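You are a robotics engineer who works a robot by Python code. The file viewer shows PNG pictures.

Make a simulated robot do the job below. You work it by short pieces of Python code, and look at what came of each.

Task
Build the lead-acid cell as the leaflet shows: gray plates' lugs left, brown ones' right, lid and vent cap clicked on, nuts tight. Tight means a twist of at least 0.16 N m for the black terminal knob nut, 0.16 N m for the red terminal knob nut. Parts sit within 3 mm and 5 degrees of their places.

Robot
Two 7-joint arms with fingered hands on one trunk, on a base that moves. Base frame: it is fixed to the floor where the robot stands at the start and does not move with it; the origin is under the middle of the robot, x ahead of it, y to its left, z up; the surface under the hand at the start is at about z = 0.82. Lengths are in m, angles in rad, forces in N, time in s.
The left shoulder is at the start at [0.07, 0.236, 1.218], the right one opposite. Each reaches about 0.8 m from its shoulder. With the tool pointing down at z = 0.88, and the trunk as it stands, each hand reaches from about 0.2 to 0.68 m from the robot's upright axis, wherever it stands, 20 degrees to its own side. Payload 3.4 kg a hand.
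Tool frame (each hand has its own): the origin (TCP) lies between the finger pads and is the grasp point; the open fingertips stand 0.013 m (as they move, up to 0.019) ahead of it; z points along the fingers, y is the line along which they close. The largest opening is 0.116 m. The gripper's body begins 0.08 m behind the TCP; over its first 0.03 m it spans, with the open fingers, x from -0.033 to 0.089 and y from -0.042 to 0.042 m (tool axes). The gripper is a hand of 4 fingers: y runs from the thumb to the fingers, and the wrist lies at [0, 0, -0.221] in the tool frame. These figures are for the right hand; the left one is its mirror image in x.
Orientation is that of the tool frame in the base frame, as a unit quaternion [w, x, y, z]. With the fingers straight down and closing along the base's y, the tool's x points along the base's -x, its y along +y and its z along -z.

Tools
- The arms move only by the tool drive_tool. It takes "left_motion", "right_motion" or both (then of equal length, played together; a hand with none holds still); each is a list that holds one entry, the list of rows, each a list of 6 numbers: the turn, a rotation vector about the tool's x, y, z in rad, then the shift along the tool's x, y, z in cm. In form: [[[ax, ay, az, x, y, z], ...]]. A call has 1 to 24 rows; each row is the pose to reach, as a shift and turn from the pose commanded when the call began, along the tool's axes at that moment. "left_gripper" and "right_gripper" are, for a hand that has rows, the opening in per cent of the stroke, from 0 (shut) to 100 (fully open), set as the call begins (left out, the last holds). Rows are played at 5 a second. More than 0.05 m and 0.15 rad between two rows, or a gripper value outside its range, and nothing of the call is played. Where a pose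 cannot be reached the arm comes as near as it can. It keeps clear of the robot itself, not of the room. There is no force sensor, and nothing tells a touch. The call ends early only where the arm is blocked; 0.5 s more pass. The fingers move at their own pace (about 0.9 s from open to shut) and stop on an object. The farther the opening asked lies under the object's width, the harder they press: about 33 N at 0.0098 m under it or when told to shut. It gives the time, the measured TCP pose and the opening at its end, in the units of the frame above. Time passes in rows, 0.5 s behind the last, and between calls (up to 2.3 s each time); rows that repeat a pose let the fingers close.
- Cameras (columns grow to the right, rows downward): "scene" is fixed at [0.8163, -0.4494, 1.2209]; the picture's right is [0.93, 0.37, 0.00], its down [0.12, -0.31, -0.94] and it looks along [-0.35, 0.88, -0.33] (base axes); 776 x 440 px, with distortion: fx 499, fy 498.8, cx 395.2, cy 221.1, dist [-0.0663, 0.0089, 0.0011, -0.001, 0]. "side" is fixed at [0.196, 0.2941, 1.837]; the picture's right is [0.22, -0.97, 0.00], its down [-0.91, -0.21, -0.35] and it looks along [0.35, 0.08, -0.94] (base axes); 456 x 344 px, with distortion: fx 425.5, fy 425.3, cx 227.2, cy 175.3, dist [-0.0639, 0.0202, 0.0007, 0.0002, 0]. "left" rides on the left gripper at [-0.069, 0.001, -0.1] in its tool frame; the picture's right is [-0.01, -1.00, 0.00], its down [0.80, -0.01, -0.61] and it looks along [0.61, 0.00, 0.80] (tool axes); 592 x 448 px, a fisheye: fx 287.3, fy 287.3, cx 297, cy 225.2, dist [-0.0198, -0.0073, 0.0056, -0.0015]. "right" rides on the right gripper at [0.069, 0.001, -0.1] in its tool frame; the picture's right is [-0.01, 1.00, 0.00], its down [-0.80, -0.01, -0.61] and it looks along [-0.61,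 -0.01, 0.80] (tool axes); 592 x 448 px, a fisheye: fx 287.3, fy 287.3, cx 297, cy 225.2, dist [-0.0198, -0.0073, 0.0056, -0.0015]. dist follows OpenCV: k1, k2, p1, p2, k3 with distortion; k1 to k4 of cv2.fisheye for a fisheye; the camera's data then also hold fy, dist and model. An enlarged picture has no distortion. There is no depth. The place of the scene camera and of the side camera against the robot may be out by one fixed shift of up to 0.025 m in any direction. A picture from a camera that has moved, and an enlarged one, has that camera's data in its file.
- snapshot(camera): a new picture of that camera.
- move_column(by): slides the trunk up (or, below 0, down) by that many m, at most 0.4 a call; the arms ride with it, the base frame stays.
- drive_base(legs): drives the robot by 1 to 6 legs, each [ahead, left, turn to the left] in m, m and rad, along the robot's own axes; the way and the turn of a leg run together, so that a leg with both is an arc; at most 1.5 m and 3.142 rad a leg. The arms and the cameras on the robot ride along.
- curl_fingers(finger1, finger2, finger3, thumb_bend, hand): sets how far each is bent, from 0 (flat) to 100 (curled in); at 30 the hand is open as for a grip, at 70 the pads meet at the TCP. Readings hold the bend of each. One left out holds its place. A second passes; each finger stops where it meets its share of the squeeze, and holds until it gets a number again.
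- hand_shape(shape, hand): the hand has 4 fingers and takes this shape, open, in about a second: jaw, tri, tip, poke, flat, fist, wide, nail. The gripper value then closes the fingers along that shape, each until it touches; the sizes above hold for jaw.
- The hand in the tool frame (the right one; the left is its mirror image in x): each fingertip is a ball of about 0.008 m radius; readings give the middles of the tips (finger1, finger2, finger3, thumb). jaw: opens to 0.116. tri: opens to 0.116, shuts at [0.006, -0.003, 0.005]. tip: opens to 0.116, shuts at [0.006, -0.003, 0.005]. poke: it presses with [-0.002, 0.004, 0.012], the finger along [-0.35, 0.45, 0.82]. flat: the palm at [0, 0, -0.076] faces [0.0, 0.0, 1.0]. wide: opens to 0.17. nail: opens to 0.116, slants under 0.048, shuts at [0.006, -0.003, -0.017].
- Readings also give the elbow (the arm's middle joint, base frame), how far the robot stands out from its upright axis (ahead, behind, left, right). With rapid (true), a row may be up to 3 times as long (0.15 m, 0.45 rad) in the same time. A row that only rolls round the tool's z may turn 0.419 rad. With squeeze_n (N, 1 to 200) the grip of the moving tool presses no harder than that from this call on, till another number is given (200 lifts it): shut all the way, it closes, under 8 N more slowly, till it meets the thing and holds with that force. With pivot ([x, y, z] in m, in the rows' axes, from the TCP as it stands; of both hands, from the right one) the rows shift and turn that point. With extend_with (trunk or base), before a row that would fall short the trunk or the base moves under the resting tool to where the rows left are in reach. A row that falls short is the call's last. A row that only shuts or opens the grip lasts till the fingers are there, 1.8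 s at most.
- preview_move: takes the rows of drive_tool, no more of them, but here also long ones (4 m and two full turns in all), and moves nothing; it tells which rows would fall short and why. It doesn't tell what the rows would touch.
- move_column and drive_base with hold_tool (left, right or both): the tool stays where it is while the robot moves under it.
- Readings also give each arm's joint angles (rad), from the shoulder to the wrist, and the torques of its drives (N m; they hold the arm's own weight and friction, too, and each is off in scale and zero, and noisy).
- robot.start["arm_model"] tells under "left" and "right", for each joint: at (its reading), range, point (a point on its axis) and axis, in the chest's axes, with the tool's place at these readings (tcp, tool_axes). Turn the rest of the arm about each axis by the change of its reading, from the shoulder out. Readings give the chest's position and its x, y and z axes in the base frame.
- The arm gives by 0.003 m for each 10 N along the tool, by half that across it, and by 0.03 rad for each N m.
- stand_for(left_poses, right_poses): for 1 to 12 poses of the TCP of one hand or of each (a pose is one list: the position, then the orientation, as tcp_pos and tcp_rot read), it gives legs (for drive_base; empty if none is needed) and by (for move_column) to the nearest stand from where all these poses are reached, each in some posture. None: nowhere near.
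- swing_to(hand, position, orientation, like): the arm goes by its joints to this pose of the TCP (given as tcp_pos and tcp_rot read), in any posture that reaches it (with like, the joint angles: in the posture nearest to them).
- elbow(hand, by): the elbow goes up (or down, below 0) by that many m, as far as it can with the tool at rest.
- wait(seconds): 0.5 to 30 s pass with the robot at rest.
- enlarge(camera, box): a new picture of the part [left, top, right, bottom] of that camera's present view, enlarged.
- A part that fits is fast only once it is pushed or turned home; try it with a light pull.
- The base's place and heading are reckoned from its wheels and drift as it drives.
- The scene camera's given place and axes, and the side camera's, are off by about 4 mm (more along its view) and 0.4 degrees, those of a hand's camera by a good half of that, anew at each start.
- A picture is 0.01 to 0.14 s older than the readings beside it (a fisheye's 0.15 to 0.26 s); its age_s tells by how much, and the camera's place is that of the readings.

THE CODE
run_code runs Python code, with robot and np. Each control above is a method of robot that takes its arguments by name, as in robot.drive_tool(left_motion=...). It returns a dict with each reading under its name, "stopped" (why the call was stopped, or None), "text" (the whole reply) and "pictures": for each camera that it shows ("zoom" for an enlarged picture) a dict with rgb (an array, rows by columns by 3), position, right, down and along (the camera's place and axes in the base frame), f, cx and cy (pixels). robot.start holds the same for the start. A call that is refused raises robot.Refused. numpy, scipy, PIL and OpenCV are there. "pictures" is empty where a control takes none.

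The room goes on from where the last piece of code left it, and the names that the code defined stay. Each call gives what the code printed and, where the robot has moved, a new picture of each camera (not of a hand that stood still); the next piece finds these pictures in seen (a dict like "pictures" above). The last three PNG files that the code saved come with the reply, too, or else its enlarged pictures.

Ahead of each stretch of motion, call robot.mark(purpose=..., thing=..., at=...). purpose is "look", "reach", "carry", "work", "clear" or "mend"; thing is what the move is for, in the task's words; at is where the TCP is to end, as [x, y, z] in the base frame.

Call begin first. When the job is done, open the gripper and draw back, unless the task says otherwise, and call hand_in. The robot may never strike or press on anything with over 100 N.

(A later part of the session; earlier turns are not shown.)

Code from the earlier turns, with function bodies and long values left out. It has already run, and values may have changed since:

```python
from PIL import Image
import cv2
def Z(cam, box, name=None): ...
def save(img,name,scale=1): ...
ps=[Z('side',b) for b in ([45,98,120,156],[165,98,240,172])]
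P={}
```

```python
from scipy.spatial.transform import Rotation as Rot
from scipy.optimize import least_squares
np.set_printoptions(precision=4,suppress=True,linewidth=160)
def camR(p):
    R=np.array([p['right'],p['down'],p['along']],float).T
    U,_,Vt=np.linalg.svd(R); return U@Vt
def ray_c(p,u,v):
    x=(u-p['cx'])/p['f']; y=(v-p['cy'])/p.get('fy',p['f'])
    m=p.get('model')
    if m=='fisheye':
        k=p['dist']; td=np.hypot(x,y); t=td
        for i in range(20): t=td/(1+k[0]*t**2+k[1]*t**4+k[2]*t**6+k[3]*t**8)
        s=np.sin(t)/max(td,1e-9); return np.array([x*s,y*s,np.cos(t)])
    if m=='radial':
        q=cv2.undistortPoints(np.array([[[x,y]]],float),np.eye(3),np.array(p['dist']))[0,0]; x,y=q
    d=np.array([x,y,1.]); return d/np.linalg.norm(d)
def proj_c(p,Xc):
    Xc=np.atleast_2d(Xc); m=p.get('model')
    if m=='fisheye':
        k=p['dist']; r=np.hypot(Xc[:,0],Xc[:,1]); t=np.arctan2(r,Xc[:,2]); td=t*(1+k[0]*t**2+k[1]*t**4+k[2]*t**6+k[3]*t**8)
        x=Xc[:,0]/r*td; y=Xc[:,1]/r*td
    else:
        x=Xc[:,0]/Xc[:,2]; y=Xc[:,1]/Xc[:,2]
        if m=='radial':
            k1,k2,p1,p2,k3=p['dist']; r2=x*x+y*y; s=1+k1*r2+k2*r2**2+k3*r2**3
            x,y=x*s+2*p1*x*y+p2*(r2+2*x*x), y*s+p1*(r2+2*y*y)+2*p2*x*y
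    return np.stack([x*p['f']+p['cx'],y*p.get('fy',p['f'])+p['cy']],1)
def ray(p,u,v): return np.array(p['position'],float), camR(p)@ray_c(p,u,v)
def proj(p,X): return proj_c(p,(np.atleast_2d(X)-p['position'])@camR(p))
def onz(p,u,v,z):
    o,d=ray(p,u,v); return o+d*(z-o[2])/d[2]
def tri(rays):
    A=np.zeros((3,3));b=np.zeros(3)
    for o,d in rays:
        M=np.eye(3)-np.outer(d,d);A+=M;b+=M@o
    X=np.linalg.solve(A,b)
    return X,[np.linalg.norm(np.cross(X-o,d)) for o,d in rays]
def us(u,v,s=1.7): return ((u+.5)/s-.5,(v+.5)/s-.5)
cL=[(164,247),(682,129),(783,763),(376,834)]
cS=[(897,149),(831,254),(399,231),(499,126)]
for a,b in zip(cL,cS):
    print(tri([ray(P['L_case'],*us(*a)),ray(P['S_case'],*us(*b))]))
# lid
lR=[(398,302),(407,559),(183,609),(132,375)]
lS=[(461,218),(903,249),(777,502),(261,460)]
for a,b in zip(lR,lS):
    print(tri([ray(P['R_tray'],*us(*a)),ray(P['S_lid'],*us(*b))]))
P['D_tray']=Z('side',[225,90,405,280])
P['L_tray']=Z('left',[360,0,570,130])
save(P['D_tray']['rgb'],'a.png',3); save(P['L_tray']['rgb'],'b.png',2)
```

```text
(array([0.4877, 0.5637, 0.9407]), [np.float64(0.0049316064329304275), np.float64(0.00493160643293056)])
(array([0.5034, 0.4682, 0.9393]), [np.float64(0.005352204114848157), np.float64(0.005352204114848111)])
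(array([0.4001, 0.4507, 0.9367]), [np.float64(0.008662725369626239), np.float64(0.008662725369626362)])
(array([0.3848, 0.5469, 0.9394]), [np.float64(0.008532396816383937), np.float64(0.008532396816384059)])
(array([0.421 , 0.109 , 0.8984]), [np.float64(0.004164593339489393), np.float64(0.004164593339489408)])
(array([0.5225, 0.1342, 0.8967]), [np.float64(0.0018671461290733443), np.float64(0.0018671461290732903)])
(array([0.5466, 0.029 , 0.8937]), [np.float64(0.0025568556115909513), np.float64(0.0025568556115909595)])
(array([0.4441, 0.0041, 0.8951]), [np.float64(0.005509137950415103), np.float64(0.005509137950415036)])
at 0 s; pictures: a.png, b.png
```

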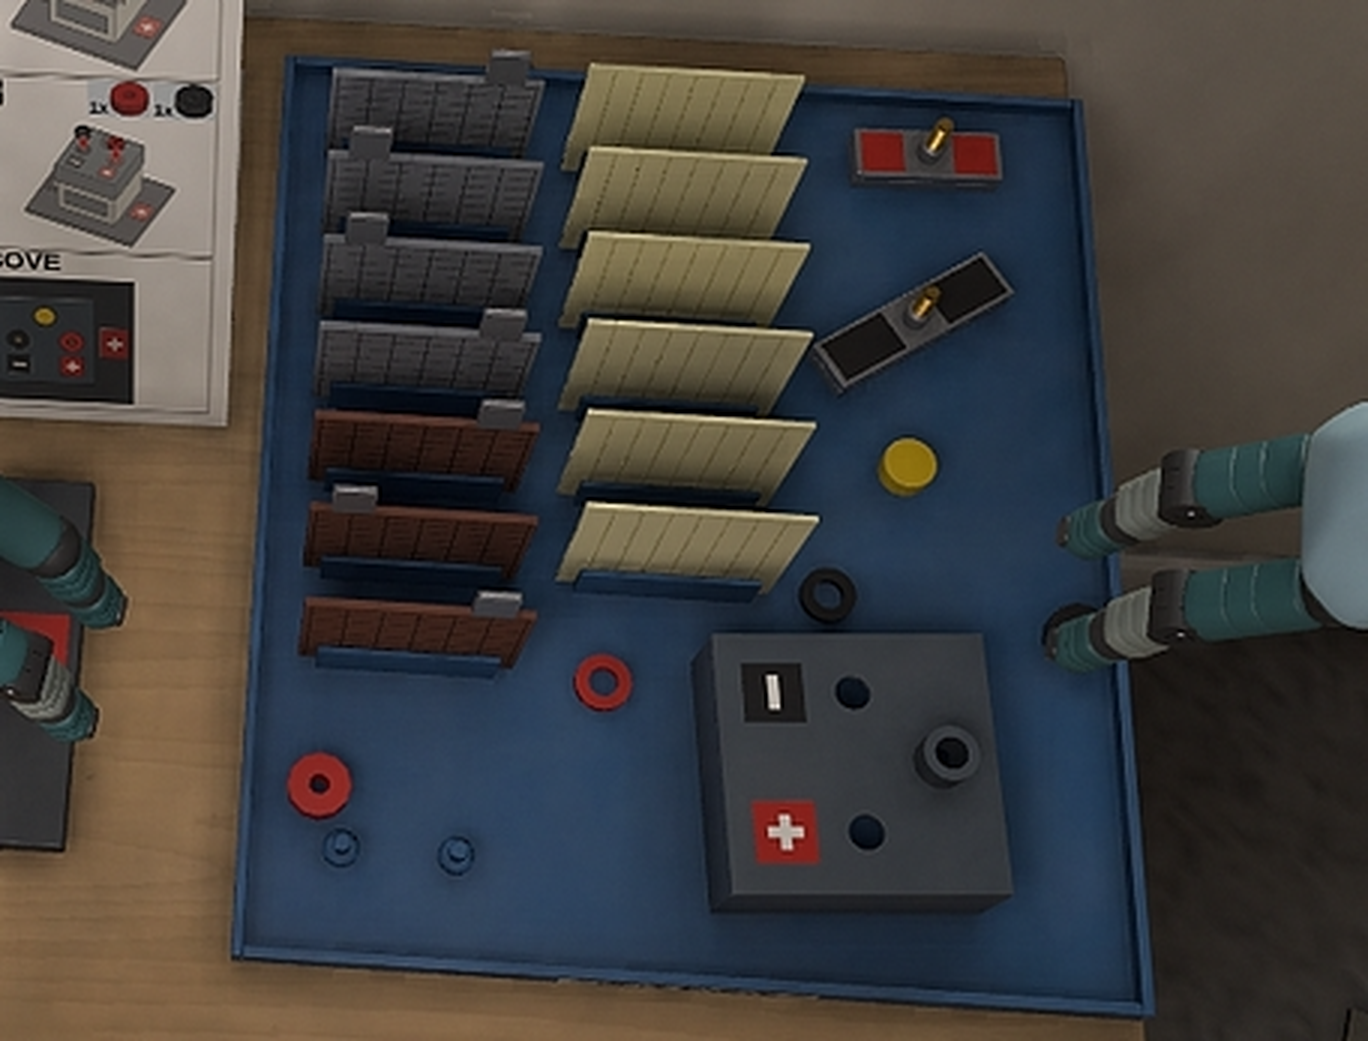

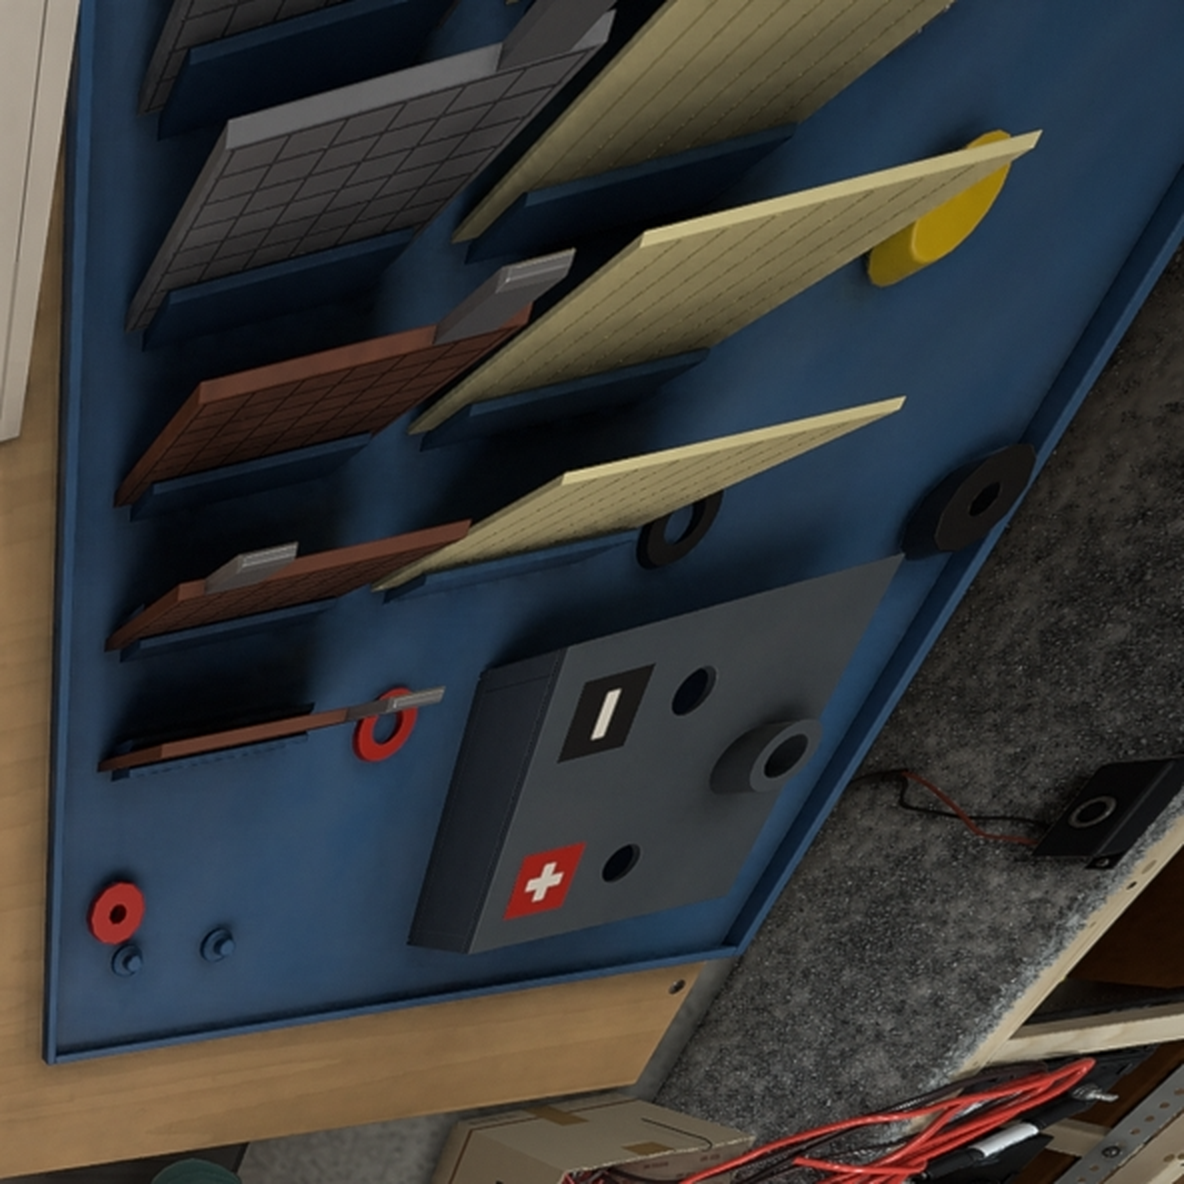

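```python
SC={'R_tray':1.7,'S_lid':1.7,'S_strap':1.7,'S_rack':1.7,'S_case':1.7,'L_case':1.7,'D_tray':3,'L_tray':2}
OBS={
'lidA':{'R_tray':(398,302),'S_lid':(461,218),'D_tray':(733,893),'L_tray':(470,951)},
'lidB':{'R_tray':(407,559),'S_lid':(903,249),'D_tray':(714,634),'L_tray':(567,648)},
'lidC':{'R_tray':(183,609),'S_lid':(777,502),'D_tray':(982,634),'L_tray':(903,555)},
'lidD':{'R_tray':(132,375),'S_lid':(261,460),'D_tray':(1011,893)},
'plus':{'R_tray':(346,383),'S_lid':(527,265),'D_tray':(786,832),'L_tray':(544,881)},
'minus':{'R_tray':(355,519),'S_lid':(772,285),'D_tray':(773,692),'L_tray':(607,714)},
'holeP':{'R_tray':(270,403),'S_lid':(476,336),'D_tray':(867,832),'L_tray':(621,862)},
'holeM':{'R_tray':(286,535),'S_lid':(732,356),'D_tray':(853,692),'L_tray':(694,690)},
'vent':{'R_tray':(210,498),'S_lid':(548,355),'D_tray':(952,752),'L_tray':(786,756)},
'rnut':{'R_tray':(755,331),'S_lid':(843,73),'D_tray':(319,784),'L_tray':(118,913)},
'bnut':{'R_tray':(93,627),'L_tray':(987,496)},
'rwash':{'R_tray':(463,499),'D_tray':(604,681),'L_tray':(387,724)},
'bwash':{'R_tray':(279,612),'S_lid':(979,546),'D_tray':(828,593)},
'cap':{'R_tray':(233,720),'S_lid':(1211,606),'D_tray':(910,463)},
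'trayA':{'R_tray':(889,99),'S_lid':(648,28),'L_tray':(49,1063)},
's1r':{'R_tray':(359,682),'S_lid':(1017,136),'D_tray':(818,518),'L_tray':(904,402)},
's1l':{'S_rack':(349,199),'D_tray':(586,504),'L_tray':(565,479)},
's2r':{'R_tray':(360,752),'S_rack':(426,346),'D_tray':(815,424),'L_tray':(1039,138)},
's2l':{'S_rack':(490,210),'D_tray':(589,410),'L_tray':(644,238)},
's3r':{'R_tray':(361,815),'S_rack':(588,361),'D_tray':(812,333)},
's3l':{'S_rack':(636,222),'D_tray':(589,320)},
's4r':{'R_tray':(361,870),'S_rack':(754,376),'D_tray':(809,245)},
's4l':{'S_rack':(782,234),'D_tray':(589,232)},
's5r':{'R_tray':(361,921),'S_rack':(925,392),'D_tray':(807,160)},
's5l':{'S_rack':(934,245),'D_tray':(590,147)},
's6r':{'R_tray':(361,967),'S_rack':(1100,408),'D_tray':(804,77)},
's6l':{'S_rack':(1088,258),'D_tray':(591,64)},
'b1l':{'R_tray':(841,497),'S_rack':(292,92),'D_tray':(304,600),'L_tray':(161,753)},
'b1r':{'R_tray':(617,540),'S_rack':(218,190),'D_tray':(536,613)},
'b2l':{'R_tray':(808,592),'D_tray':(311,505),'L_tray':(178,588)},
'b2r':{'D_tray':(537,518),'L_tray':(470,526)},
'b3l':{'R_tray':(777,675),'S_rack':(537,109),'D_tray':(316,412),'L_tray':(201,391)},
'g1l':{'R_tray':(752,746),'S_rack':(663,119),'D_tray':(320,323),'L_tray':(229,133)},
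'g2r':{'S_rack':(772,237),'D_tray':(541,248)},
'g3r':{'S_rack':(918,249),'D_tray':(542,164)},
'g4r':{'S_rack':(1067,262),'D_tray':(543,83)},
'rpost':{'R_tray':(236,931),'S_strap':(1088,260),'D_tray':(945,124)},
'bpost':{'R_tray':(237,838),'S_strap':(555,162),'D_tray':(932,293)},
'bs1':{'S_strap':(363,178),'D_tray':(845,387),'R_tray':(300,787)},
'bs2':{'S_strap':(483,152),'D_tray':(816,346),'R_tray':(279,761)},
'bs3':{'S_strap':(754,458),'D_tray':(986,254),'R_tray':(169,839)},
'bs4':{'S_strap':(622,490),'D_tray':(1014,292),'R_tray':(190,862)},
'rs1':{'S_strap':(985,285),'D_tray':(857,175)},
'rs2':{'S_strap':(1132,299),'D_tray':(856,129)},
'rs3':{'S_strap':(1168,554),'D_tray':(999,134)},
'rs4':{'S_strap':(1005,536),'D_tray':(1002,179)},
'cFL':{'L_case':cL[0],'S_case':cS[0]},'cFR':{'L_case':cL[1],'S_case':cS[1]},'cNR':{'L_case':cL[2],'S_case':cS[2]},'cNL':{'L_case':cL[3],'S_case':cS[3]},
'bFL':{'L_case':(87,180),'S_case':(1022,408)},'bNR':{'L_case':(953,790),'S_case':(239,612)},
'cplus':{'L_case':(847,468),'S_case':(588,601)},
'm1':{'L_case':(765,637),'S_case':(501,235)},'m2':{'L_case':(742,486),'S_case':(611,241)},'m3':{'L_case':(713,316),'S_case':(722,247)},
}
def adj(p,d):
    q=dict(p); R=camR(p); R2=Rot.from_rotvec(d[3:]).as_matrix()@R
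    q['position']=np.array(p['position'])+d[:3]; q['right'],q['down'],q['along']=R2.T; return q
names=list(OBS); X0=np.array([tri([ray(P[k],*us(*uv,SC[k])) for k,uv in OBS[n].items()])[0] for n in names])
def unpack(x):
    sh=x[:3]; D={c:x[3+6*i:9+6*i].copy() for i,c in enumerate('LRSD')}
    for c in 'SD': D[c][:3]+=sh
    return D,x[27:].reshape(-1,3)
def res(x):
    D,X=unpack(x); Q={k:adj(P[k],D[k[0]]) for k in SC}; r=[]
    for n,Xi in zip(names,X):
        for k,uv in OBS[n].items(): r+=list((proj(Q[k],Xi)[0]-us(*uv,SC[k]))*SC[k]/1.5)
    r+=list(x[:3]/0.015)
    for i,c in enumerate('LRSD'):
        s=(0.0015,0.003) if c in 'LR' else (0.003,0.005)
        r+=list(x[3+6*i:6+6*i]/s[0])+list(x[6+6*i:9+6*i]/s[1])
    I={n:i for i,n in enumerate(names)}
    for grp in (['lidA','lidB','lidC','lidD'],['cFL','cFR','cNR','cNL'],['s1r','s1l','s2r','s2l','s3r','s3l','s4r','s4l','s5r','s5l','s6r','s6l']):
        z=X[[I[g] for g in grp],2]; r+=list((z-z.mean())/0.0004)
    return np.array(r)
sol=least_squares(res,np.r_[np.zeros(27),X0.ravel()],loss='soft_l1',x_scale=0.001)
D,X=unpack(sol.x); print(D, sol.x[:3], np.sqrt(np.mean(sol.fun**2)))
W=dict(zip(names,X))
for n in names: print(n,W[n])
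P['L_base']=Z('left',[330,130,500,300]); P['D_sill']=Z('side',[200,0,456,150]);P['S_sill']=Z('scene',[480,0,776,260])
save(P['L_base']['rgb'],'a.png',1.5);save(P['D_sill']['rgb'],'b.png',2);save(P['S_sill']['rgb'],'c.png',1.5)
```

```text
{'L': array([ 0.0018, -0.0017,  0.0007, -0.0018, -0.0003, -0.0012]), 'R': array([-0.0022,  0.0018, -0.0006,  0.0018,  0.0013,  0.0024]), 'S': array([ 0.017 , -0.0034, -0.0184, -0.0005, -0.0014, -0.0013]), 'D': array([ 0.0109, -0.0007, -0.0201,  0.0029,  0.0018,  0.0034])} [ 0.0134 -0.002  -0.0189] 2.23025075702153
lidA [0.4225 0.1226 0.8669]
lidB [0.5303 0.1479 0.8667]
lidC [0.5565 0.0349 0.8666]
lidD [0.4481 0.0097 0.8667]
plus [0.4523 0.1051 0.868 ]
minus [0.5108 0.1183 0.8677]
holeP [0.4599 0.072  0.8672]
holeM [0.5184 0.0854 0.867 ]
vent [0.4967 0.0455 0.8832]
rnut [0.4359 0.2989 0.837 ]
bnut [ 0.5792 -0.0163  0.8369]
rwash [0.512  0.1852 0.826 ]
bwash [0.5748 0.0933 0.8265]
cap [0.6395 0.0686 0.8412]
trayA [0.3573 0.3193 0.8316]
s1r [0.5736 0.1198 0.9157]
s1l [0.558  0.214  0.9155]
s2r [0.615  0.1267 0.9157]
s2l [0.5995 0.2208 0.9156]
s3r [0.6563 0.1338 0.9155]
s3l [0.641  0.2277 0.9155]
s4r [0.6975 0.1407 0.9155]
s4l [0.682  0.2347 0.9155]
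s5r [0.7389 0.1473 0.9155]
s5l [0.7235 0.2415 0.9156]
s6r [0.7802 0.1542 0.9155]
s6l [0.7649 0.2482 0.9156]
b1l [0.4931 0.3205 0.9051]
b1r [0.5096 0.2266 0.9067]
b2l [0.5356 0.3274 0.9055]
b2r [0.5507 0.2329 0.9065]
b3l [0.5767 0.3335 0.9058]
g1l [0.618  0.3404 0.9057]
g2r [0.6748 0.2534 0.9061]
g3r [0.716  0.2604 0.9059]
g4r [0.7572 0.2673 0.9056]
rpost [0.803  0.0785 0.8639]
bpost [0.7147 0.0742 0.8643]
bs1 [0.673  0.1012 0.8354]
bs2 [0.6912 0.117  0.8357]
bs3 [0.7565 0.0452 0.8356]
bs4 [0.7385 0.0301 0.8352]
rs1 [0.7845 0.1098 0.8347]
rs2 [0.809  0.1137 0.8355]
rs3 [0.8216 0.046  0.8351]
rs4 [0.7973 0.0417 0.8346]
cFL [0.4972 0.5738 0.9161]
cFR [0.5143 0.4701 0.9165]
cNR [0.4067 0.4525 0.9161]
cNL [0.3893 0.5561 0.9162]
bFL [0.5189 0.6236 0.8302]
bNR [0.3851 0.4015 0.8295]
cplus [0.4646 0.4363 0.8312]
m1 [0.4328 0.4563 0.9167]
m2 [0.4606 0.4606 0.9169]
m3 [0.4879 0.4655 0.917 ]
at 0 s; pictures: a.png, b.png, c.png
```

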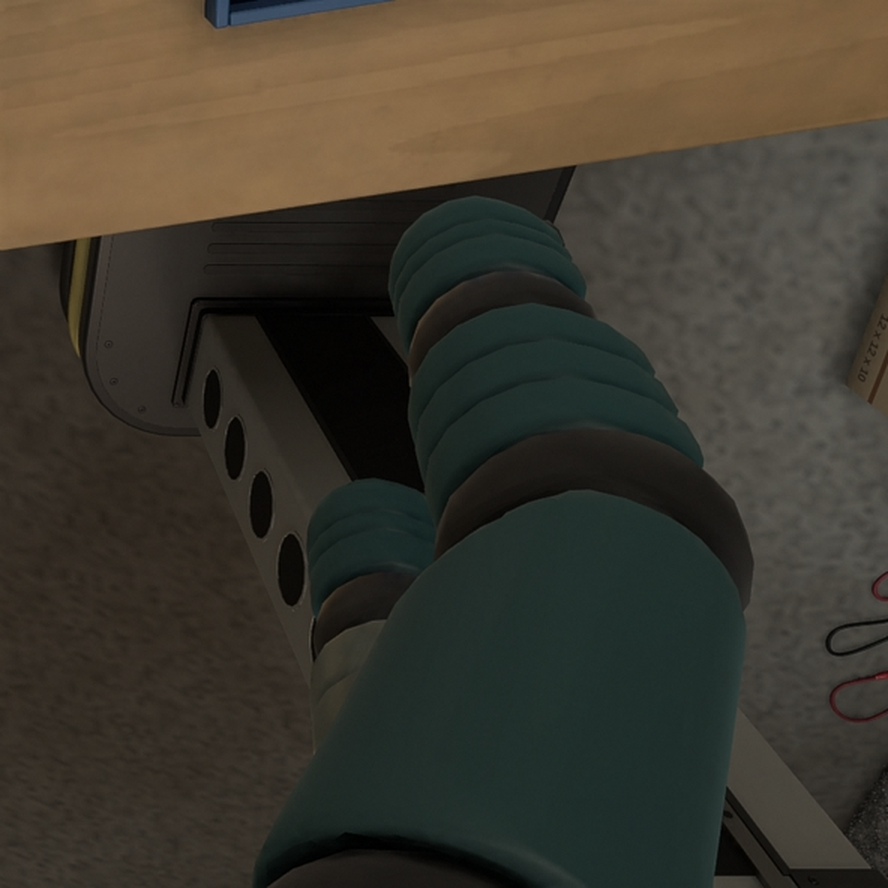

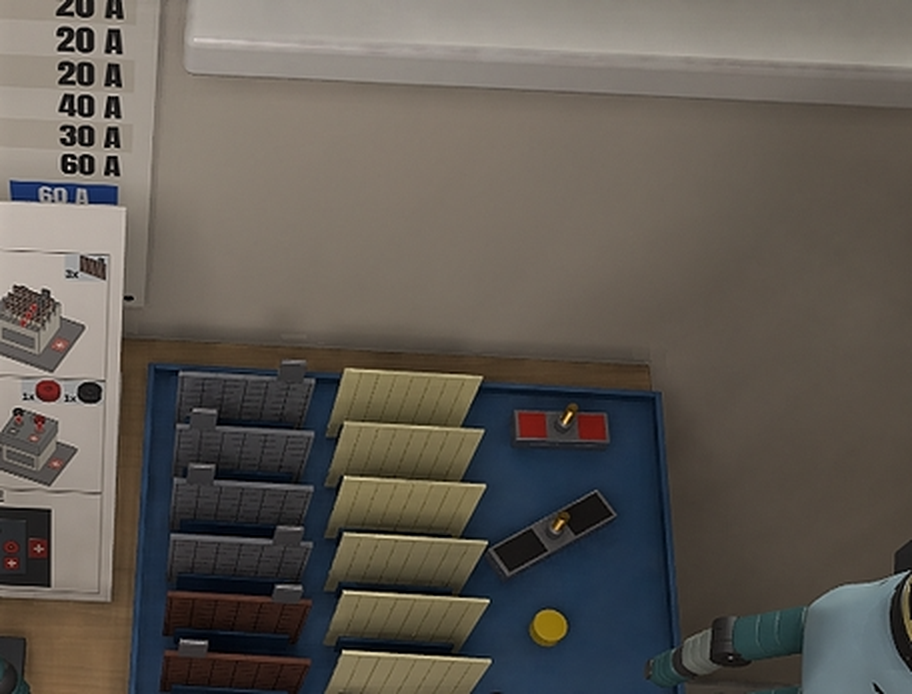

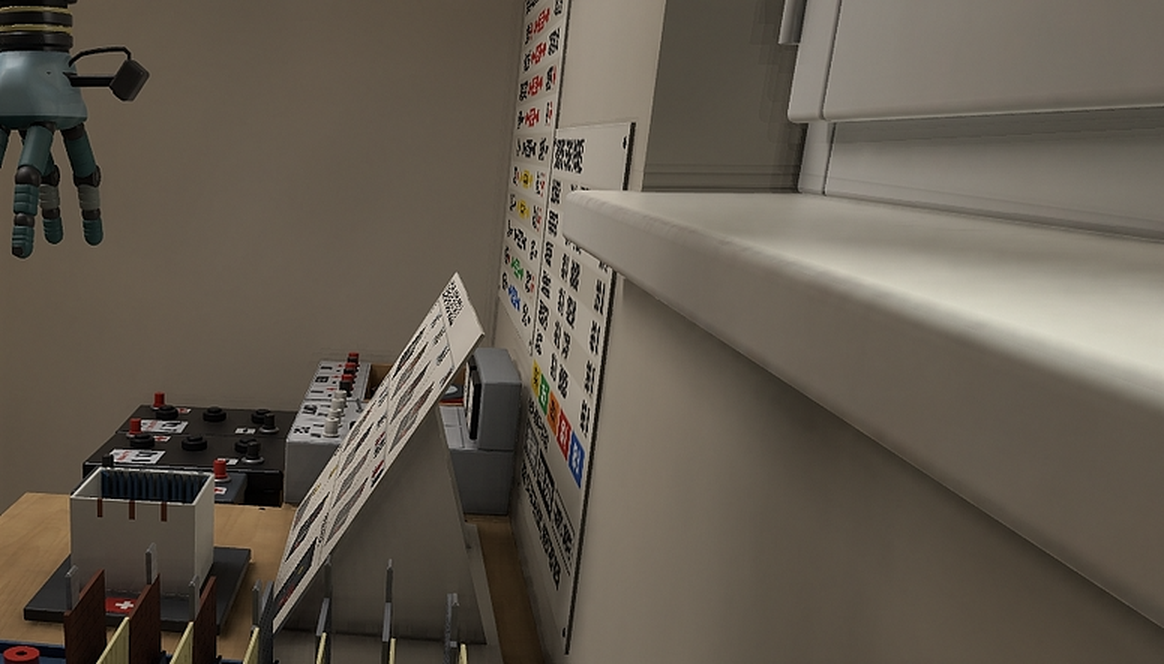

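```python
Q={k:adj(P[k],D[k[0]]) for k in P}
for n in names:
    for k,uv in OBS[n].items():
        e=(proj(Q[k],W[n])[0]-us(*uv,SC[k]))*SC[k]
        if np.hypot(*e)>3.5: print(n,k,e)
th=np.radians(9.39); U=np.array([np.cos(th),np.sin(th),0]);V=np.array([-np.sin(th),np.cos(th),0]);ZZ=np.array([0,0,1.])
RB=np.array([U,V,ZZ]).T
def b(X): return np.asarray(X)@RB
def w(X): return np.asarray(X)@RB.T
print('sill top',b(tri([ray(Q['D_sill'],*us(190,40,2)),ray(Q['S_sill'],*us(567,192,1.5))])[0]))
print('sill low',b(tri([ray(Q['D_sill'],*us(187,73,2)),ray(Q['S_sill'],*us(563,235,1.5))])[0]))
print('leaflet top right',b(tri([ray(Q['D_sill'],*us(127,208,2)),ray(Q['S_sill'],*us(484,336,1.5))])[0]))
print('leaflet bot right',b(tri([ray(Q['D_sill'],*us(111,600,2)),ray(Q['S_sill'],*us(273,630,1.5))])[0]))
print('wall', b(onz(Q['D_sill'],*us(650,362,2),0.82)))
print('front edge', b(onz(Q['L_base'],*us(0,250,1.5),0.82)),b(onz(Q['L_base'],*us(886,118,1.5),0.82)))
for n in names: print(n,b(W[n]))
for z in (0.2,0.3): print(z,[onz(Q['L_base'],*us(*uv,1.5),z) for uv in [(100,240),(88,350),(190,432),(575,168)]])
P['S_base']=Z('scene',[0,120,300,440])
save(P['S_base']['rgb'],'a.png',1.5)
```

```text
bs1 R_tray [-20.4916 -24.4748]
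bs2 R_tray [21.5045 24.6099]
bs3 R_tray [21.9029 21.6379]
bs4 R_tray [-19.8084 -21.0795]
sill top [0.8399 0.2447 1.1746]
sill low [0.8404 0.2449 1.1486]
leaflet top right [0.7994 0.2752 1.0792]
leaflet bot right [0.6525 0.2765 0.8453]
wall [ 0.874  -0.1294  0.82  ]
front edge [0.3266 0.3386 0.82  ] [0.3276 0.0027 0.82  ]
lidA [0.4368 0.052  0.8669]
lidB [0.5473 0.0594 0.8667]
lidC [ 0.5547 -0.0564  0.8666]
lidD [ 0.4437 -0.0635  0.8667]
plus [0.4634 0.0299 0.868 ]
minus [0.5232 0.0333 0.8677]
holeP [ 0.4655 -0.004   0.8672]
holeM [ 0.5254 -0.0003  0.867 ]
vent [ 0.4975 -0.0362  0.8832]
rnut [0.4788 0.2238 0.837 ]
bnut [ 0.5687 -0.1106  0.8369]
rwash [0.5354 0.0992 0.826 ]
bwash [ 0.5823 -0.0017  0.8265]
cap [ 0.6421 -0.0366  0.8412]
trayA [0.4046 0.2568 0.8316]
s1r [0.5854 0.0246 0.9157]
s1l [0.5854 0.1201 0.9155]
s2r [0.6274 0.0246 0.9157]
s2l [0.6275 0.12   0.9156]
s3r [0.6693 0.0249 0.9155]
s3l [0.6695 0.1201 0.9155]
s4r [0.7111 0.025  0.9155]
s4l [0.7111 0.1202 0.9155]
s5r [0.753  0.0248 0.9155]
s5l [0.7532 0.1203 0.9156]
s6r [0.7949 0.0248 0.9155]
s6l [0.7951 0.12   0.9156]
b1l [0.5388 0.2357 0.9051]
b1r [0.5397 0.1404 0.9067]
b2l [0.5818 0.2356 0.9055]
b2r [0.5813 0.14   0.9065]
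b3l [0.6234 0.235  0.9058]
g1l [0.6652 0.235  0.9057]
g2r [0.7071 0.1399 0.9061]
g3r [0.7489 0.1401 0.9059]
g4r [0.7906 0.1401 0.9056]
rpost [ 0.8051 -0.0535  0.8639]
bpost [ 0.7172 -0.0434  0.8643]
bs1 [ 0.6805 -0.0099  0.8354]
bs2 [0.7011 0.0027 0.8357]
bs3 [ 0.7537 -0.0788  0.8356]
bs4 [ 0.7335 -0.0908  0.8352]
rs1 [ 0.7919 -0.0196  0.8347]
rs2 [ 0.8167 -0.0198  0.8355]
rs3 [ 0.8181 -0.0886  0.8351]
rs4 [ 0.7934 -0.0889  0.8346]
cFL [0.5841 0.485  0.9161]
cFR [0.5841 0.3799 0.9165]
cNR [0.475  0.3801 0.9161]
cNL [0.4749 0.4851 0.9162]
bFL [0.6137 0.5306 0.8302]
bNR [0.4454 0.3333 0.8295]
cplus [0.5295 0.3546 0.8312]
m1 [0.5015 0.3796 0.9167]
m2 [0.5295 0.3793 0.9169]
m3 [0.5573 0.3796 0.917 ]
0.2 [array([-0.0069,  0.206 ,  0.2   ]), array([-0.1328,  0.2021,  0.2   ]), array([-0.2377,  0.0733,  0.2   ]), array([ 0.0701, -0.2421,  0.2   ])]
0.3 [array([0.038 , 0.2288, 0.3   ]), array([-0.0757,  0.2252,  0.3   ]), array([-0.1706,  0.1089,  0.3   ]), array([ 0.1076, -0.1762,  0.3   ])]
at 0 s; pictures: a.png
```

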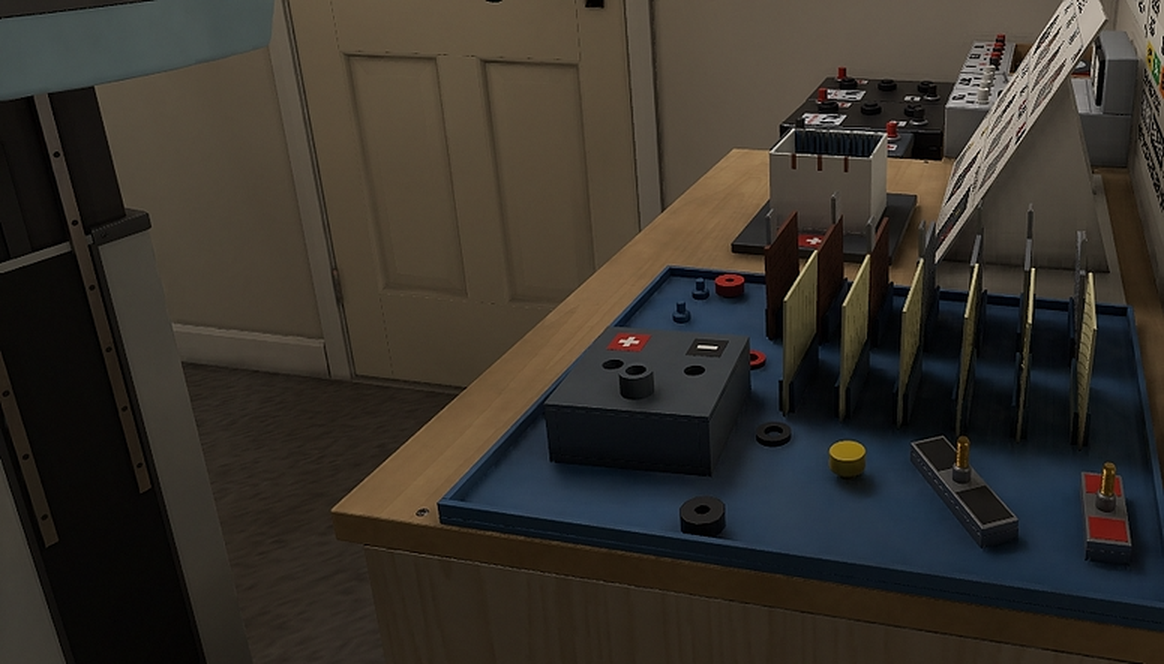

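```python
for a_,b_ in (('bs1','bs2'),('bs3','bs4')): OBS[a_]['R_tray'],OBS[b_]['R_tray']=OBS[b_]['R_tray'],OBS[a_]['R_tray']
sol=least_squares(res,sol.x,loss='soft_l1',x_scale=0.001)
D,X=unpack(sol.x); print(D, np.sqrt(np.mean(sol.fun**2)))
W=dict(zip(names,X)); Q={k:adj(P[k],D[k[0]]) for k in P}
for n in ['s1r','s1l','s6r','s6l','cFL','cFR','cNR','cNL','bs1','bs2','bs3','bs4']: print(n,b(W[n]))
pl=robot.start['pictures']['left']
for uv in [(270,335),(420,322),(345,330),(205,295),(230,340),(185,265)]: print(uv,b(onz(pl,*uv,0)),b(onz(pl,*uv,0.45)))
pr=robot.start['pictures']['right']
for uv in [(88,215),(50,228),(60,100),(150,172)]: print(uv,b(onz(pr,*uv,0)))
P['L_back']=Z('left',[170,230,450,380])
P['L_door']=Z('left',[20,200,250,430])
P['S_hand']=Z('scene',[150,0,420,130])
save(P['L_back']['rgb'],'a.png',1.5);save(P['L_door']['rgb'],'b.png',1.5);save(P['S_hand']['rgb'],'c.png',1.7)
```

```text
{'L': array([ 0.0017, -0.0017,  0.0008, -0.0019, -0.0003, -0.0012]), 'R': array([-0.0021,  0.0018, -0.0006,  0.0021,  0.0013,  0.0028]), 'S': array([ 0.0168, -0.0032, -0.0183, -0.0004, -0.0014, -0.0013]), 'D': array([ 0.0109, -0.0001, -0.0202,  0.0023,  0.0018,  0.0032])} 0.521205041599329
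s1r [0.5854 0.0247 0.9159]
s1l [0.5854 0.1202 0.9157]
s6r [0.7947 0.0249 0.9157]
s6l [0.7949 0.1201 0.9158]
cFL [0.584  0.4849 0.9163]
cFR [0.584  0.3798 0.9167]
cNR [0.475  0.3801 0.9163]
cNL [0.4748 0.485  0.9164]
bs1 [ 0.6803 -0.0099  0.8356]
bs2 [0.7011 0.0027 0.8361]
bs3 [ 0.7537 -0.0788  0.836 ]
bs4 [ 0.7333 -0.0909  0.8354]
(270, 335) [-1.5147  0.9057  0.    ] [-0.7738  0.7088  0.45  ]
(420, 322) [-1.6097 -0.3749  0.    ] [-0.8343 -0.1065  0.45  ]
(345, 330) [-1.542   0.2844  0.    ] [-0.7912  0.3133  0.45  ]
(205, 295) [-0.9328  1.2554  0.    ] [-0.4033  0.9315  0.45  ]
(230, 340) [-1.5766  1.2839  0.    ] [-0.8132  0.9496  0.45  ]
(185, 265) [-0.6216  1.2775  0.    ] [-0.2052  0.9455  0.45  ]
(88, 215) [ 1.0266 -1.5667  0.    ]
(50, 228) [ 1.0476 -2.1044  0.    ]
(60, 100) [ 0.2665 -1.3565  0.    ]
(150, 172) [ 0.8627 -0.9248  0.    ]
at 0 s; pictures: a.png, b.png, c.png
```

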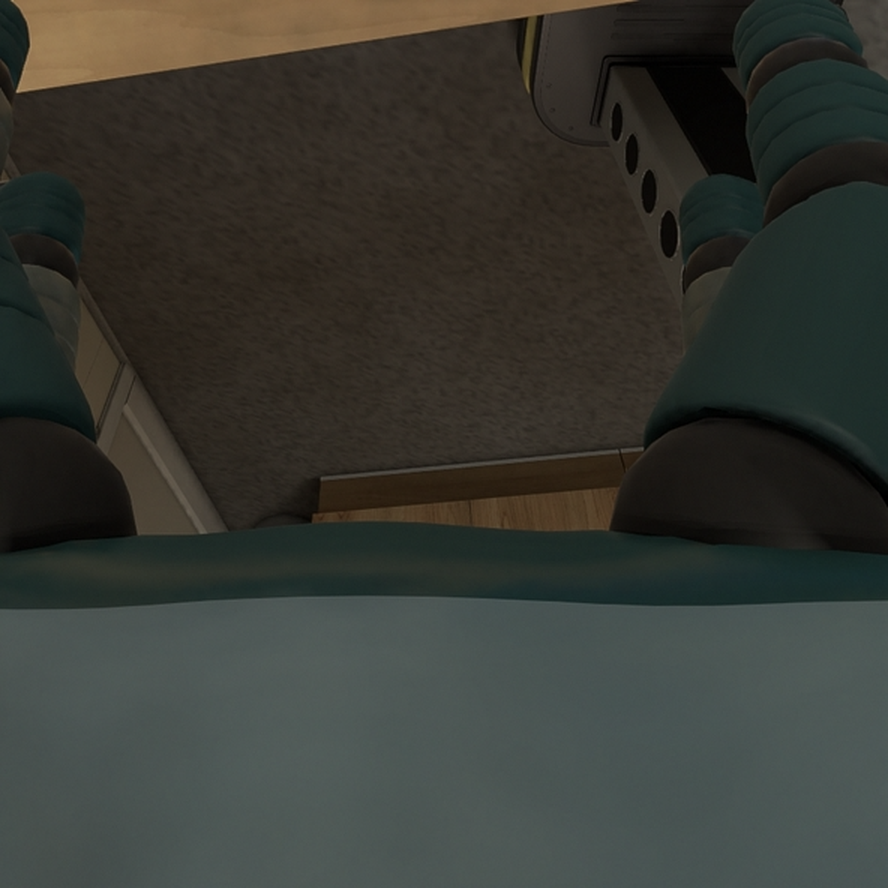

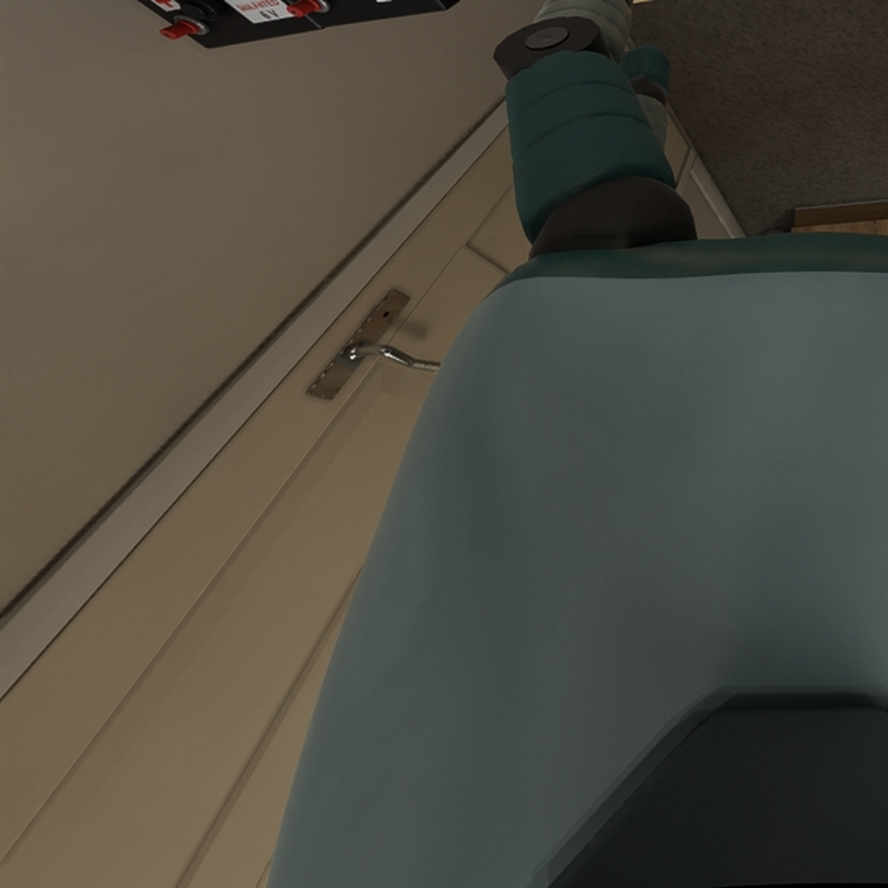

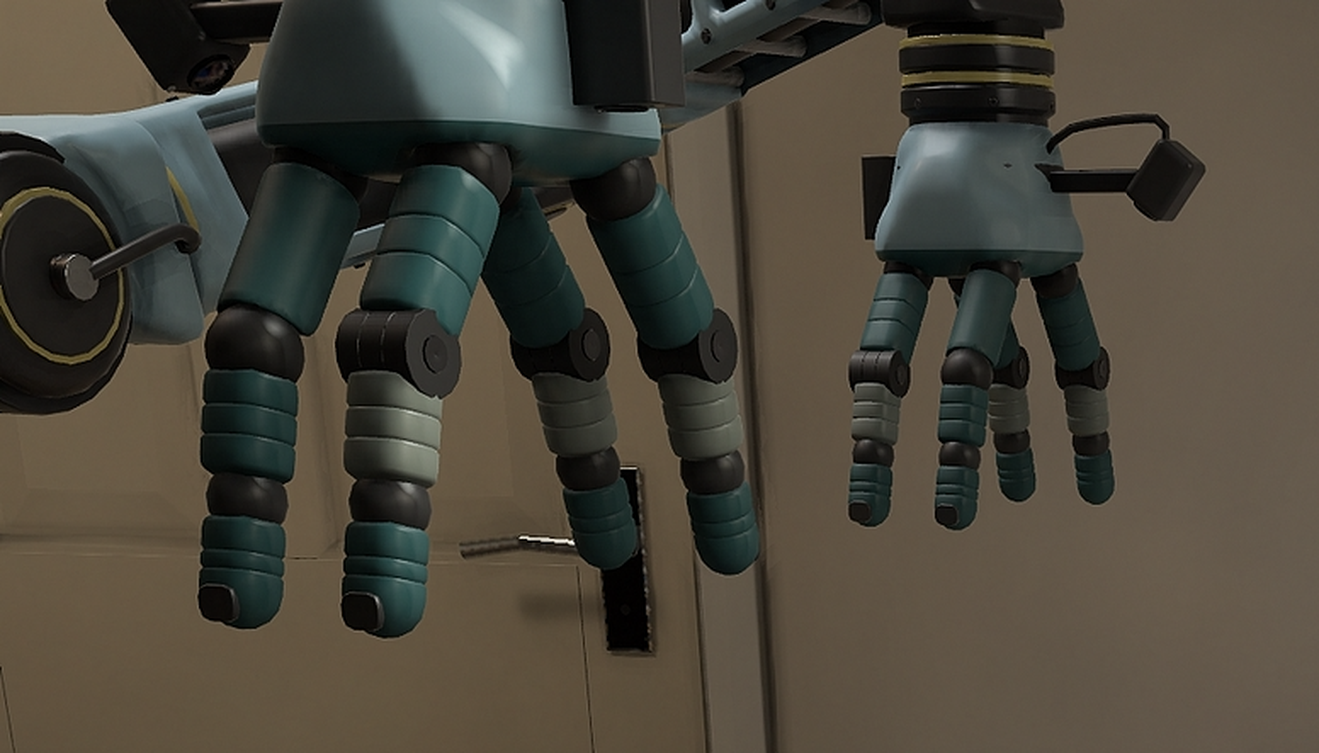

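```python
AM=robot.start['arm_model']
def fk(hand,q,full=False):
    m=AM[hand]; R=np.eye(3); t=np.zeros(3); pts=[];axs=[]
    for i in range(7):
        p=np.array(m['point'][i]); a=np.array(m['axis'][i]); a=a/np.linalg.norm(a)
        pts.append(R@p+t); axs.append(R@a)
        Ri=Rot.from_rotvec(a*(q[i]-m['at'][i])).as_matrix()
        t=R@(p-Ri@p)+t; R=R@Ri
    T=np.array(m['tool_axes']).T
    if full: return R@np.array(m['tcp'])+t, R@T, np.array(pts),np.array(axs)
    return R@np.array(m['tcp'])+t, R@T
def Rdown(c):
    # tool x (camera side for right hand) heading c degrees in bench frame
    c=np.radians(c); x=np.array([np.cos(c),np.sin(c),0]); z=np.array([0,0,-1.]); return np.array([x,np.cross(z,x),z]).T
def ik(hand,p,R,q0):
    rg=np.array(AM[hand]['range']); mid=rg.mean(1); half=(rg[:,1]-rg[:,0])/2
    def f(q):
        pp,RR=fk(hand,q); return np.r_[(pp-p)*1000,Rot.from_matrix(RR@R.T).as_rotvec()*300,((q-mid)/half)**3*0.3]
    s=least_squares(f,np.clip(q0,rg[:,0]+1e-3,rg[:,1]-1e-3),bounds=(rg[:,0],rg[:,1])); return s.x,np.linalg.norm(s.fun[:6])
def test(ub,vb,hd,zc):
    Rb=Rot.from_euler('z',hd,degrees=True).as_matrix(); c0=np.array([ub,vb,zc])
    for n,p,c in [('s1',(.585,.072,.9),90),('s1up',(.585,.072,1.03),90),('s6',(.795,.072,.9),90),('g4',(.79,.188,.895),90),('b1',(.54,.188,.895),90),('b1up',(.54,.188,1.03),90),('case',(.53,.432,.93),90),('caseup',(.53,.432,1.03),90),('casef',(.53,.432,1.03),-90),('rs',(.805,-.054,.835),90),('lid',(.495,0,.85),90),('bnut',(.569,-.11,.83),90),('rnut',(.479,.224,.83),90)]:
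        q,e=ik('right',Rb.T@(np.array(p)-c0),Rb.T@Rdown(c),np.array([0.8,1.2,-0.5,1.3,1,-1.5,0 if c>0 else -1]))
        el=Rb@fk('right',q,True)[2][3]+c0
        print(n,np.round(q,2),round(e,2),np.round(el,2))
test(0.05,0.02,90,1.218)
def qd(R): 
    x,y,z,w_=Rot.from_matrix(R).as_quat(); return [w_,x,y,z]
poses=[list(w(p))+qd(RB@Rdown(90)) for p in [(.795,.072,.9),(.79,.188,.895),(.53,.432,.93),(.53,.432,1.03),(.805,-.054,.835),(.495,0,.85)]]
print(robot.stand_for(right_poses=poses)['text'])
```

```text
s1 [ 0.47  2.49 -1.77  2.21  2.11 -0.41  0.83] 0.0 [ 0.48 -0.01  1.39]
s1up [ 1.86  2.57 -1.46  2.12  1.5  -2.01  1.1 ] 49.23 [ 0.46 -0.12  1.16]
s6 [ 1.37  2.14 -1.91  1.15  1.89 -1.17  0.49] 0.0 [ 0.53 -0.04  1.23]
g4 [ 1.08  1.88 -1.72  1.1   2.01 -1.11  0.67] 0.0 [0.56 0.03 1.24]
b1 [ 0.68  2.3  -1.51  2.3   1.61 -0.72  1.57] 0.0 [ 0.51 -0.01  1.34]
b1up [ 1.37  2.5  -1.37  2.36  1.74 -1.52  1.45] 0.0 [ 0.48 -0.11  1.26]
case [ 0.93  1.49 -1.09  1.69  1.5  -1.42  1.76] 0.0 [0.56 0.13 1.2 ]
caseup [ 1.34  1.51 -1.23  1.71  1.57 -1.68  1.76] 0.0 [0.56 0.13 1.22]
casef [ 1.34  1.51 -1.23  1.71  1.57 -1.68 -1.38] 0.0 [0.56 0.13 1.22]
rs [-0.78  1.18  0.23  0.03  2.14 -1.3  -0.25] 14.98 [0.54 0.04 1.13]
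lid [-0.36  2.19 -1.69  2.38  1.91  0.48  1.12] 0.0 [0.53 0.13 1.34]
bnut [ 0.88  2.53 -2.47  1.91  2.39 -0.3   0.02] 0.0 [ 0.46 -0.09  1.34]
rnut [ 0.48  1.98 -1.41  2.31  1.2  -0.68  2.11] 0.0 [0.55 0.05 1.29]
legs: None
by: None
at 0 s; pictures: scene, side
```

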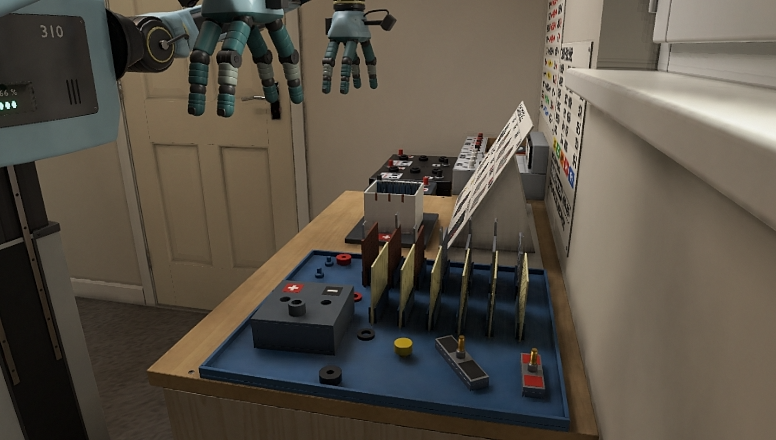

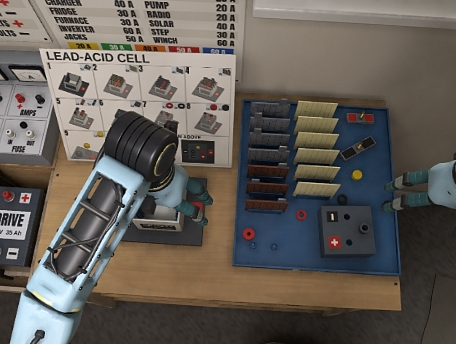

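```python
for ps in ([0],[1],[4],[0,2],[0,1,2,3],[0,1,2,3,4],[2,5]):
    r=robot.stand_for(right_poses=[poses[i] for i in ps]); print(ps,r['text'].replace('\n',' '))
def Rl(c): return Rdown(c)
posesL=[list(w(p))+qd(RB@Rdown(90)) for p in [(.795,.072,.9),(.79,.188,.895),(.53,.432,.93),(.53,.432,1.03),(.805,-.054,.835),(.495,0,.85)]]
for ps in ([0],[0,1,2,3],[0,1,2,3,4]):
    r=robot.stand_for(left_poses=[posesL[i] for i in ps]); print('L',ps,r['text'].replace('\n',' '))
for a in [(0.05,-0.05,90,1.218),(0.05,-0.05,90,1.17),(0.03,-0.05,80,1.218)]:
    print(a);test(*a)
```

```text
[0] legs: [[0.075, -0.075, 0.0], [0.0, 0.0, 1.571]] by: -0.1
[1] legs: [[0.0, 0.3, 0.0], [0.0, 0.0, 1.047]] by: -0.1
[4] legs: [[0.375, -0.375, 0.0], [0.0, 0.0, 1.571]] by: 0.0
[0, 2] legs: [[0.0, 0.225, 0.0], [0.0, 0.0, 1.047]] by: -0.1
[0, 1, 2, 3] legs: [[0.0, 0.3, 0.0], [0.0, 0.0, 1.047]] by: -0.1
[0, 1, 2, 3, 4] legs: None by: None
[2, 5] legs: [[0.0, 0.375, 0.0], [0.0, 0.0, 0.524]] by: 0.0
L [0] legs: [[0.45, -0.375, 0.0]] by: 0.0
L [0, 1, 2, 3] legs: [[0.075, -0.075, 0.0], [0.0, 0.0, -0.524]] by: -0.1
L [0, 1, 2, 3, 4] legs: None by: None
(0.05, -0.05, 90, 1.218)
s1 [ 0.61  2.39 -1.61  2.19  1.84 -0.62  1.21] 0.0 [ 0.5  -0.09  1.36]
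s1up [ 2.01  2.57 -1.55  2.24  1.43 -2.01  1.21] 0.27 [ 0.46 -0.18  1.13]
s6 [ 1.24  1.99 -1.82  1.13  1.96 -1.14  0.61] 0.0 [ 0.55 -0.07  1.24]
g4 [ 0.77  1.7  -1.37  0.95  2.02 -1.16  0.74] 0.0 [0.56 0.02 1.23]
b1 [ 0.73  2.09 -1.37  2.17  1.6  -0.9   1.69] 0.0 [ 0.54 -0.05  1.3 ]
b1up [ 1.13  2.24 -1.2   2.23  1.79 -1.42  1.59] 0.0 [ 0.52 -0.11  1.29]
case [ 1.27  1.24 -1.39  1.36  1.5  -1.46  1.69] 0.0 [0.54 0.13 1.19]
caseup [ 1.65  1.26 -1.57  1.38  1.58 -1.65  1.7 ] 0.0 [0.54 0.13 1.23]
casef [ 1.65  1.26 -1.57  1.38  1.58 -1.65 -1.45] 0.0 [0.54 0.13 1.23]
rs [-0.48  1.25 -0.27  0.03  2.33 -1.31 -0.12] 25.9 [ 0.55 -0.    1.12]
lid [-0.38  2.3  -1.42  2.44  2.15  0.31  1.07] 0.0 [0.51 0.08 1.37]
bnut [ 0.72  2.4  -2.29  2.05  2.18 -0.2   0.44] 0.0 [ 0.49 -0.12  1.35]
rnut [ 0.39  1.8  -1.13  2.15  1.33 -0.85  2.06] 0.0 [0.56 0.01 1.26]
(0.05, -0.05, 90, 1.17)
s1 [ 0.88  2.53 -1.58  2.23  1.8  -0.91  1.19] 0.0 [ 0.47 -0.14  1.3 ]
s1up [ 1.55  2.57 -1.28  2.2   1.75 -1.78  1.23] 0.0 [ 0.46 -0.2   1.18]
s6 [ 1.19  2.05 -1.65  1.18  1.9  -1.26  0.63] 0.0 [ 0.54 -0.08  1.2 ]
g4 [ 0.88  1.77 -1.32  1.01  1.91 -1.29  0.78] 0.0 [0.56 0.   1.19]
b1 [ 0.94  2.17 -1.37  2.22  1.65 -1.1   1.64] 0.0 [ 0.53 -0.09  1.25]
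b1up [ 1.13  2.25 -1.05  2.19  1.89 -1.56  1.58] 0.0 [ 0.52 -0.12  1.25]
case [ 1.45  1.26 -1.47  1.39  1.54 -1.55  1.7 ] 0.0 [0.54 0.13 1.16]
caseup [ 1.83  1.23 -1.66  1.35  1.62 -1.74  1.69] 0.0 [0.54 0.13 1.2 ]
casef [ 1.83  1.23 -1.66  1.35  1.62 -1.75 -1.45] 0.0 [0.54 0.13 1.2 ]
rs [ 1.61  2.2  -1.99  1.    1.77 -1.23  0.34] 0.0 [ 0.52 -0.12  1.15]
lid [ 0.06  2.51 -1.67  2.51  2.75 -0.    0.31] 3.97 [0.47 0.   1.37]
bnut [ 0.6   2.55 -2.18  2.13  2.37 -0.29  0.25] 0.0 [ 0.46 -0.12  1.34]
rnut [ 0.56  1.91 -1.16  2.23  1.45 -0.94  2.  ] 0.0 [ 0.55 -0.01  1.23]
(0.03, -0.05, 80, 1.218)
s1 [ 0.79  2.15 -1.45  2.1   1.67 -0.9   1.34] 0.0 [ 0.5  -0.15  1.31]
s1up [ 1.19  2.3  -1.27  2.15  1.78 -1.44  1.27] 0.0 [ 0.47 -0.21  1.29]
s6 [ 0.74  1.69 -1.29  0.98  1.97 -1.18  0.62] 0.0 [ 0.55 -0.07  1.23]
g4 [ 0.94  1.3  -1.05  0.64  1.54 -1.39  0.7 ] 0.0 [0.54 0.02 1.17]
b1 [ 0.46  1.82 -0.94  2.03  1.58 -1.05  1.69] 0.0 [ 0.54 -0.08  1.27]
b1up [ 0.66  2.   -0.76  2.09  1.84 -1.37  1.6 ] 0.0 [ 0.52 -0.11  1.31]
case [ 1.39  0.89 -1.48  1.06  1.49 -1.47  1.57] 0.0 [0.5  0.13 1.18]
caseup [ 1.67  0.9  -1.64  1.08  1.62 -1.62  1.58] 0.0 [0.5  0.13 1.24]
casef [ 1.67  0.9  -1.63  1.08  1.62 -1.62 -1.57] 0.0 [0.5  0.13 1.24]
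rs [-0.43  0.99  0.99  0.8   0.87 -1.51  0.25] 0.0 [ 0.51 -0.11  1.09]
lid [ 0.35  2.23 -1.54  2.4   1.19 -0.41  1.83] 0.0 [ 0.5  -0.11  1.35]
bnut [ 0.5   2.24 -1.93  2.06  2.01 -0.24  0.72] 0.0 [ 0.49 -0.15  1.34]
rnut [ 0.35  1.5  -0.86  1.99  1.28 -1.14  1.93] 0.0 [ 0.55 -0.04  1.18]
at 0 s; pictures: scene, side
```

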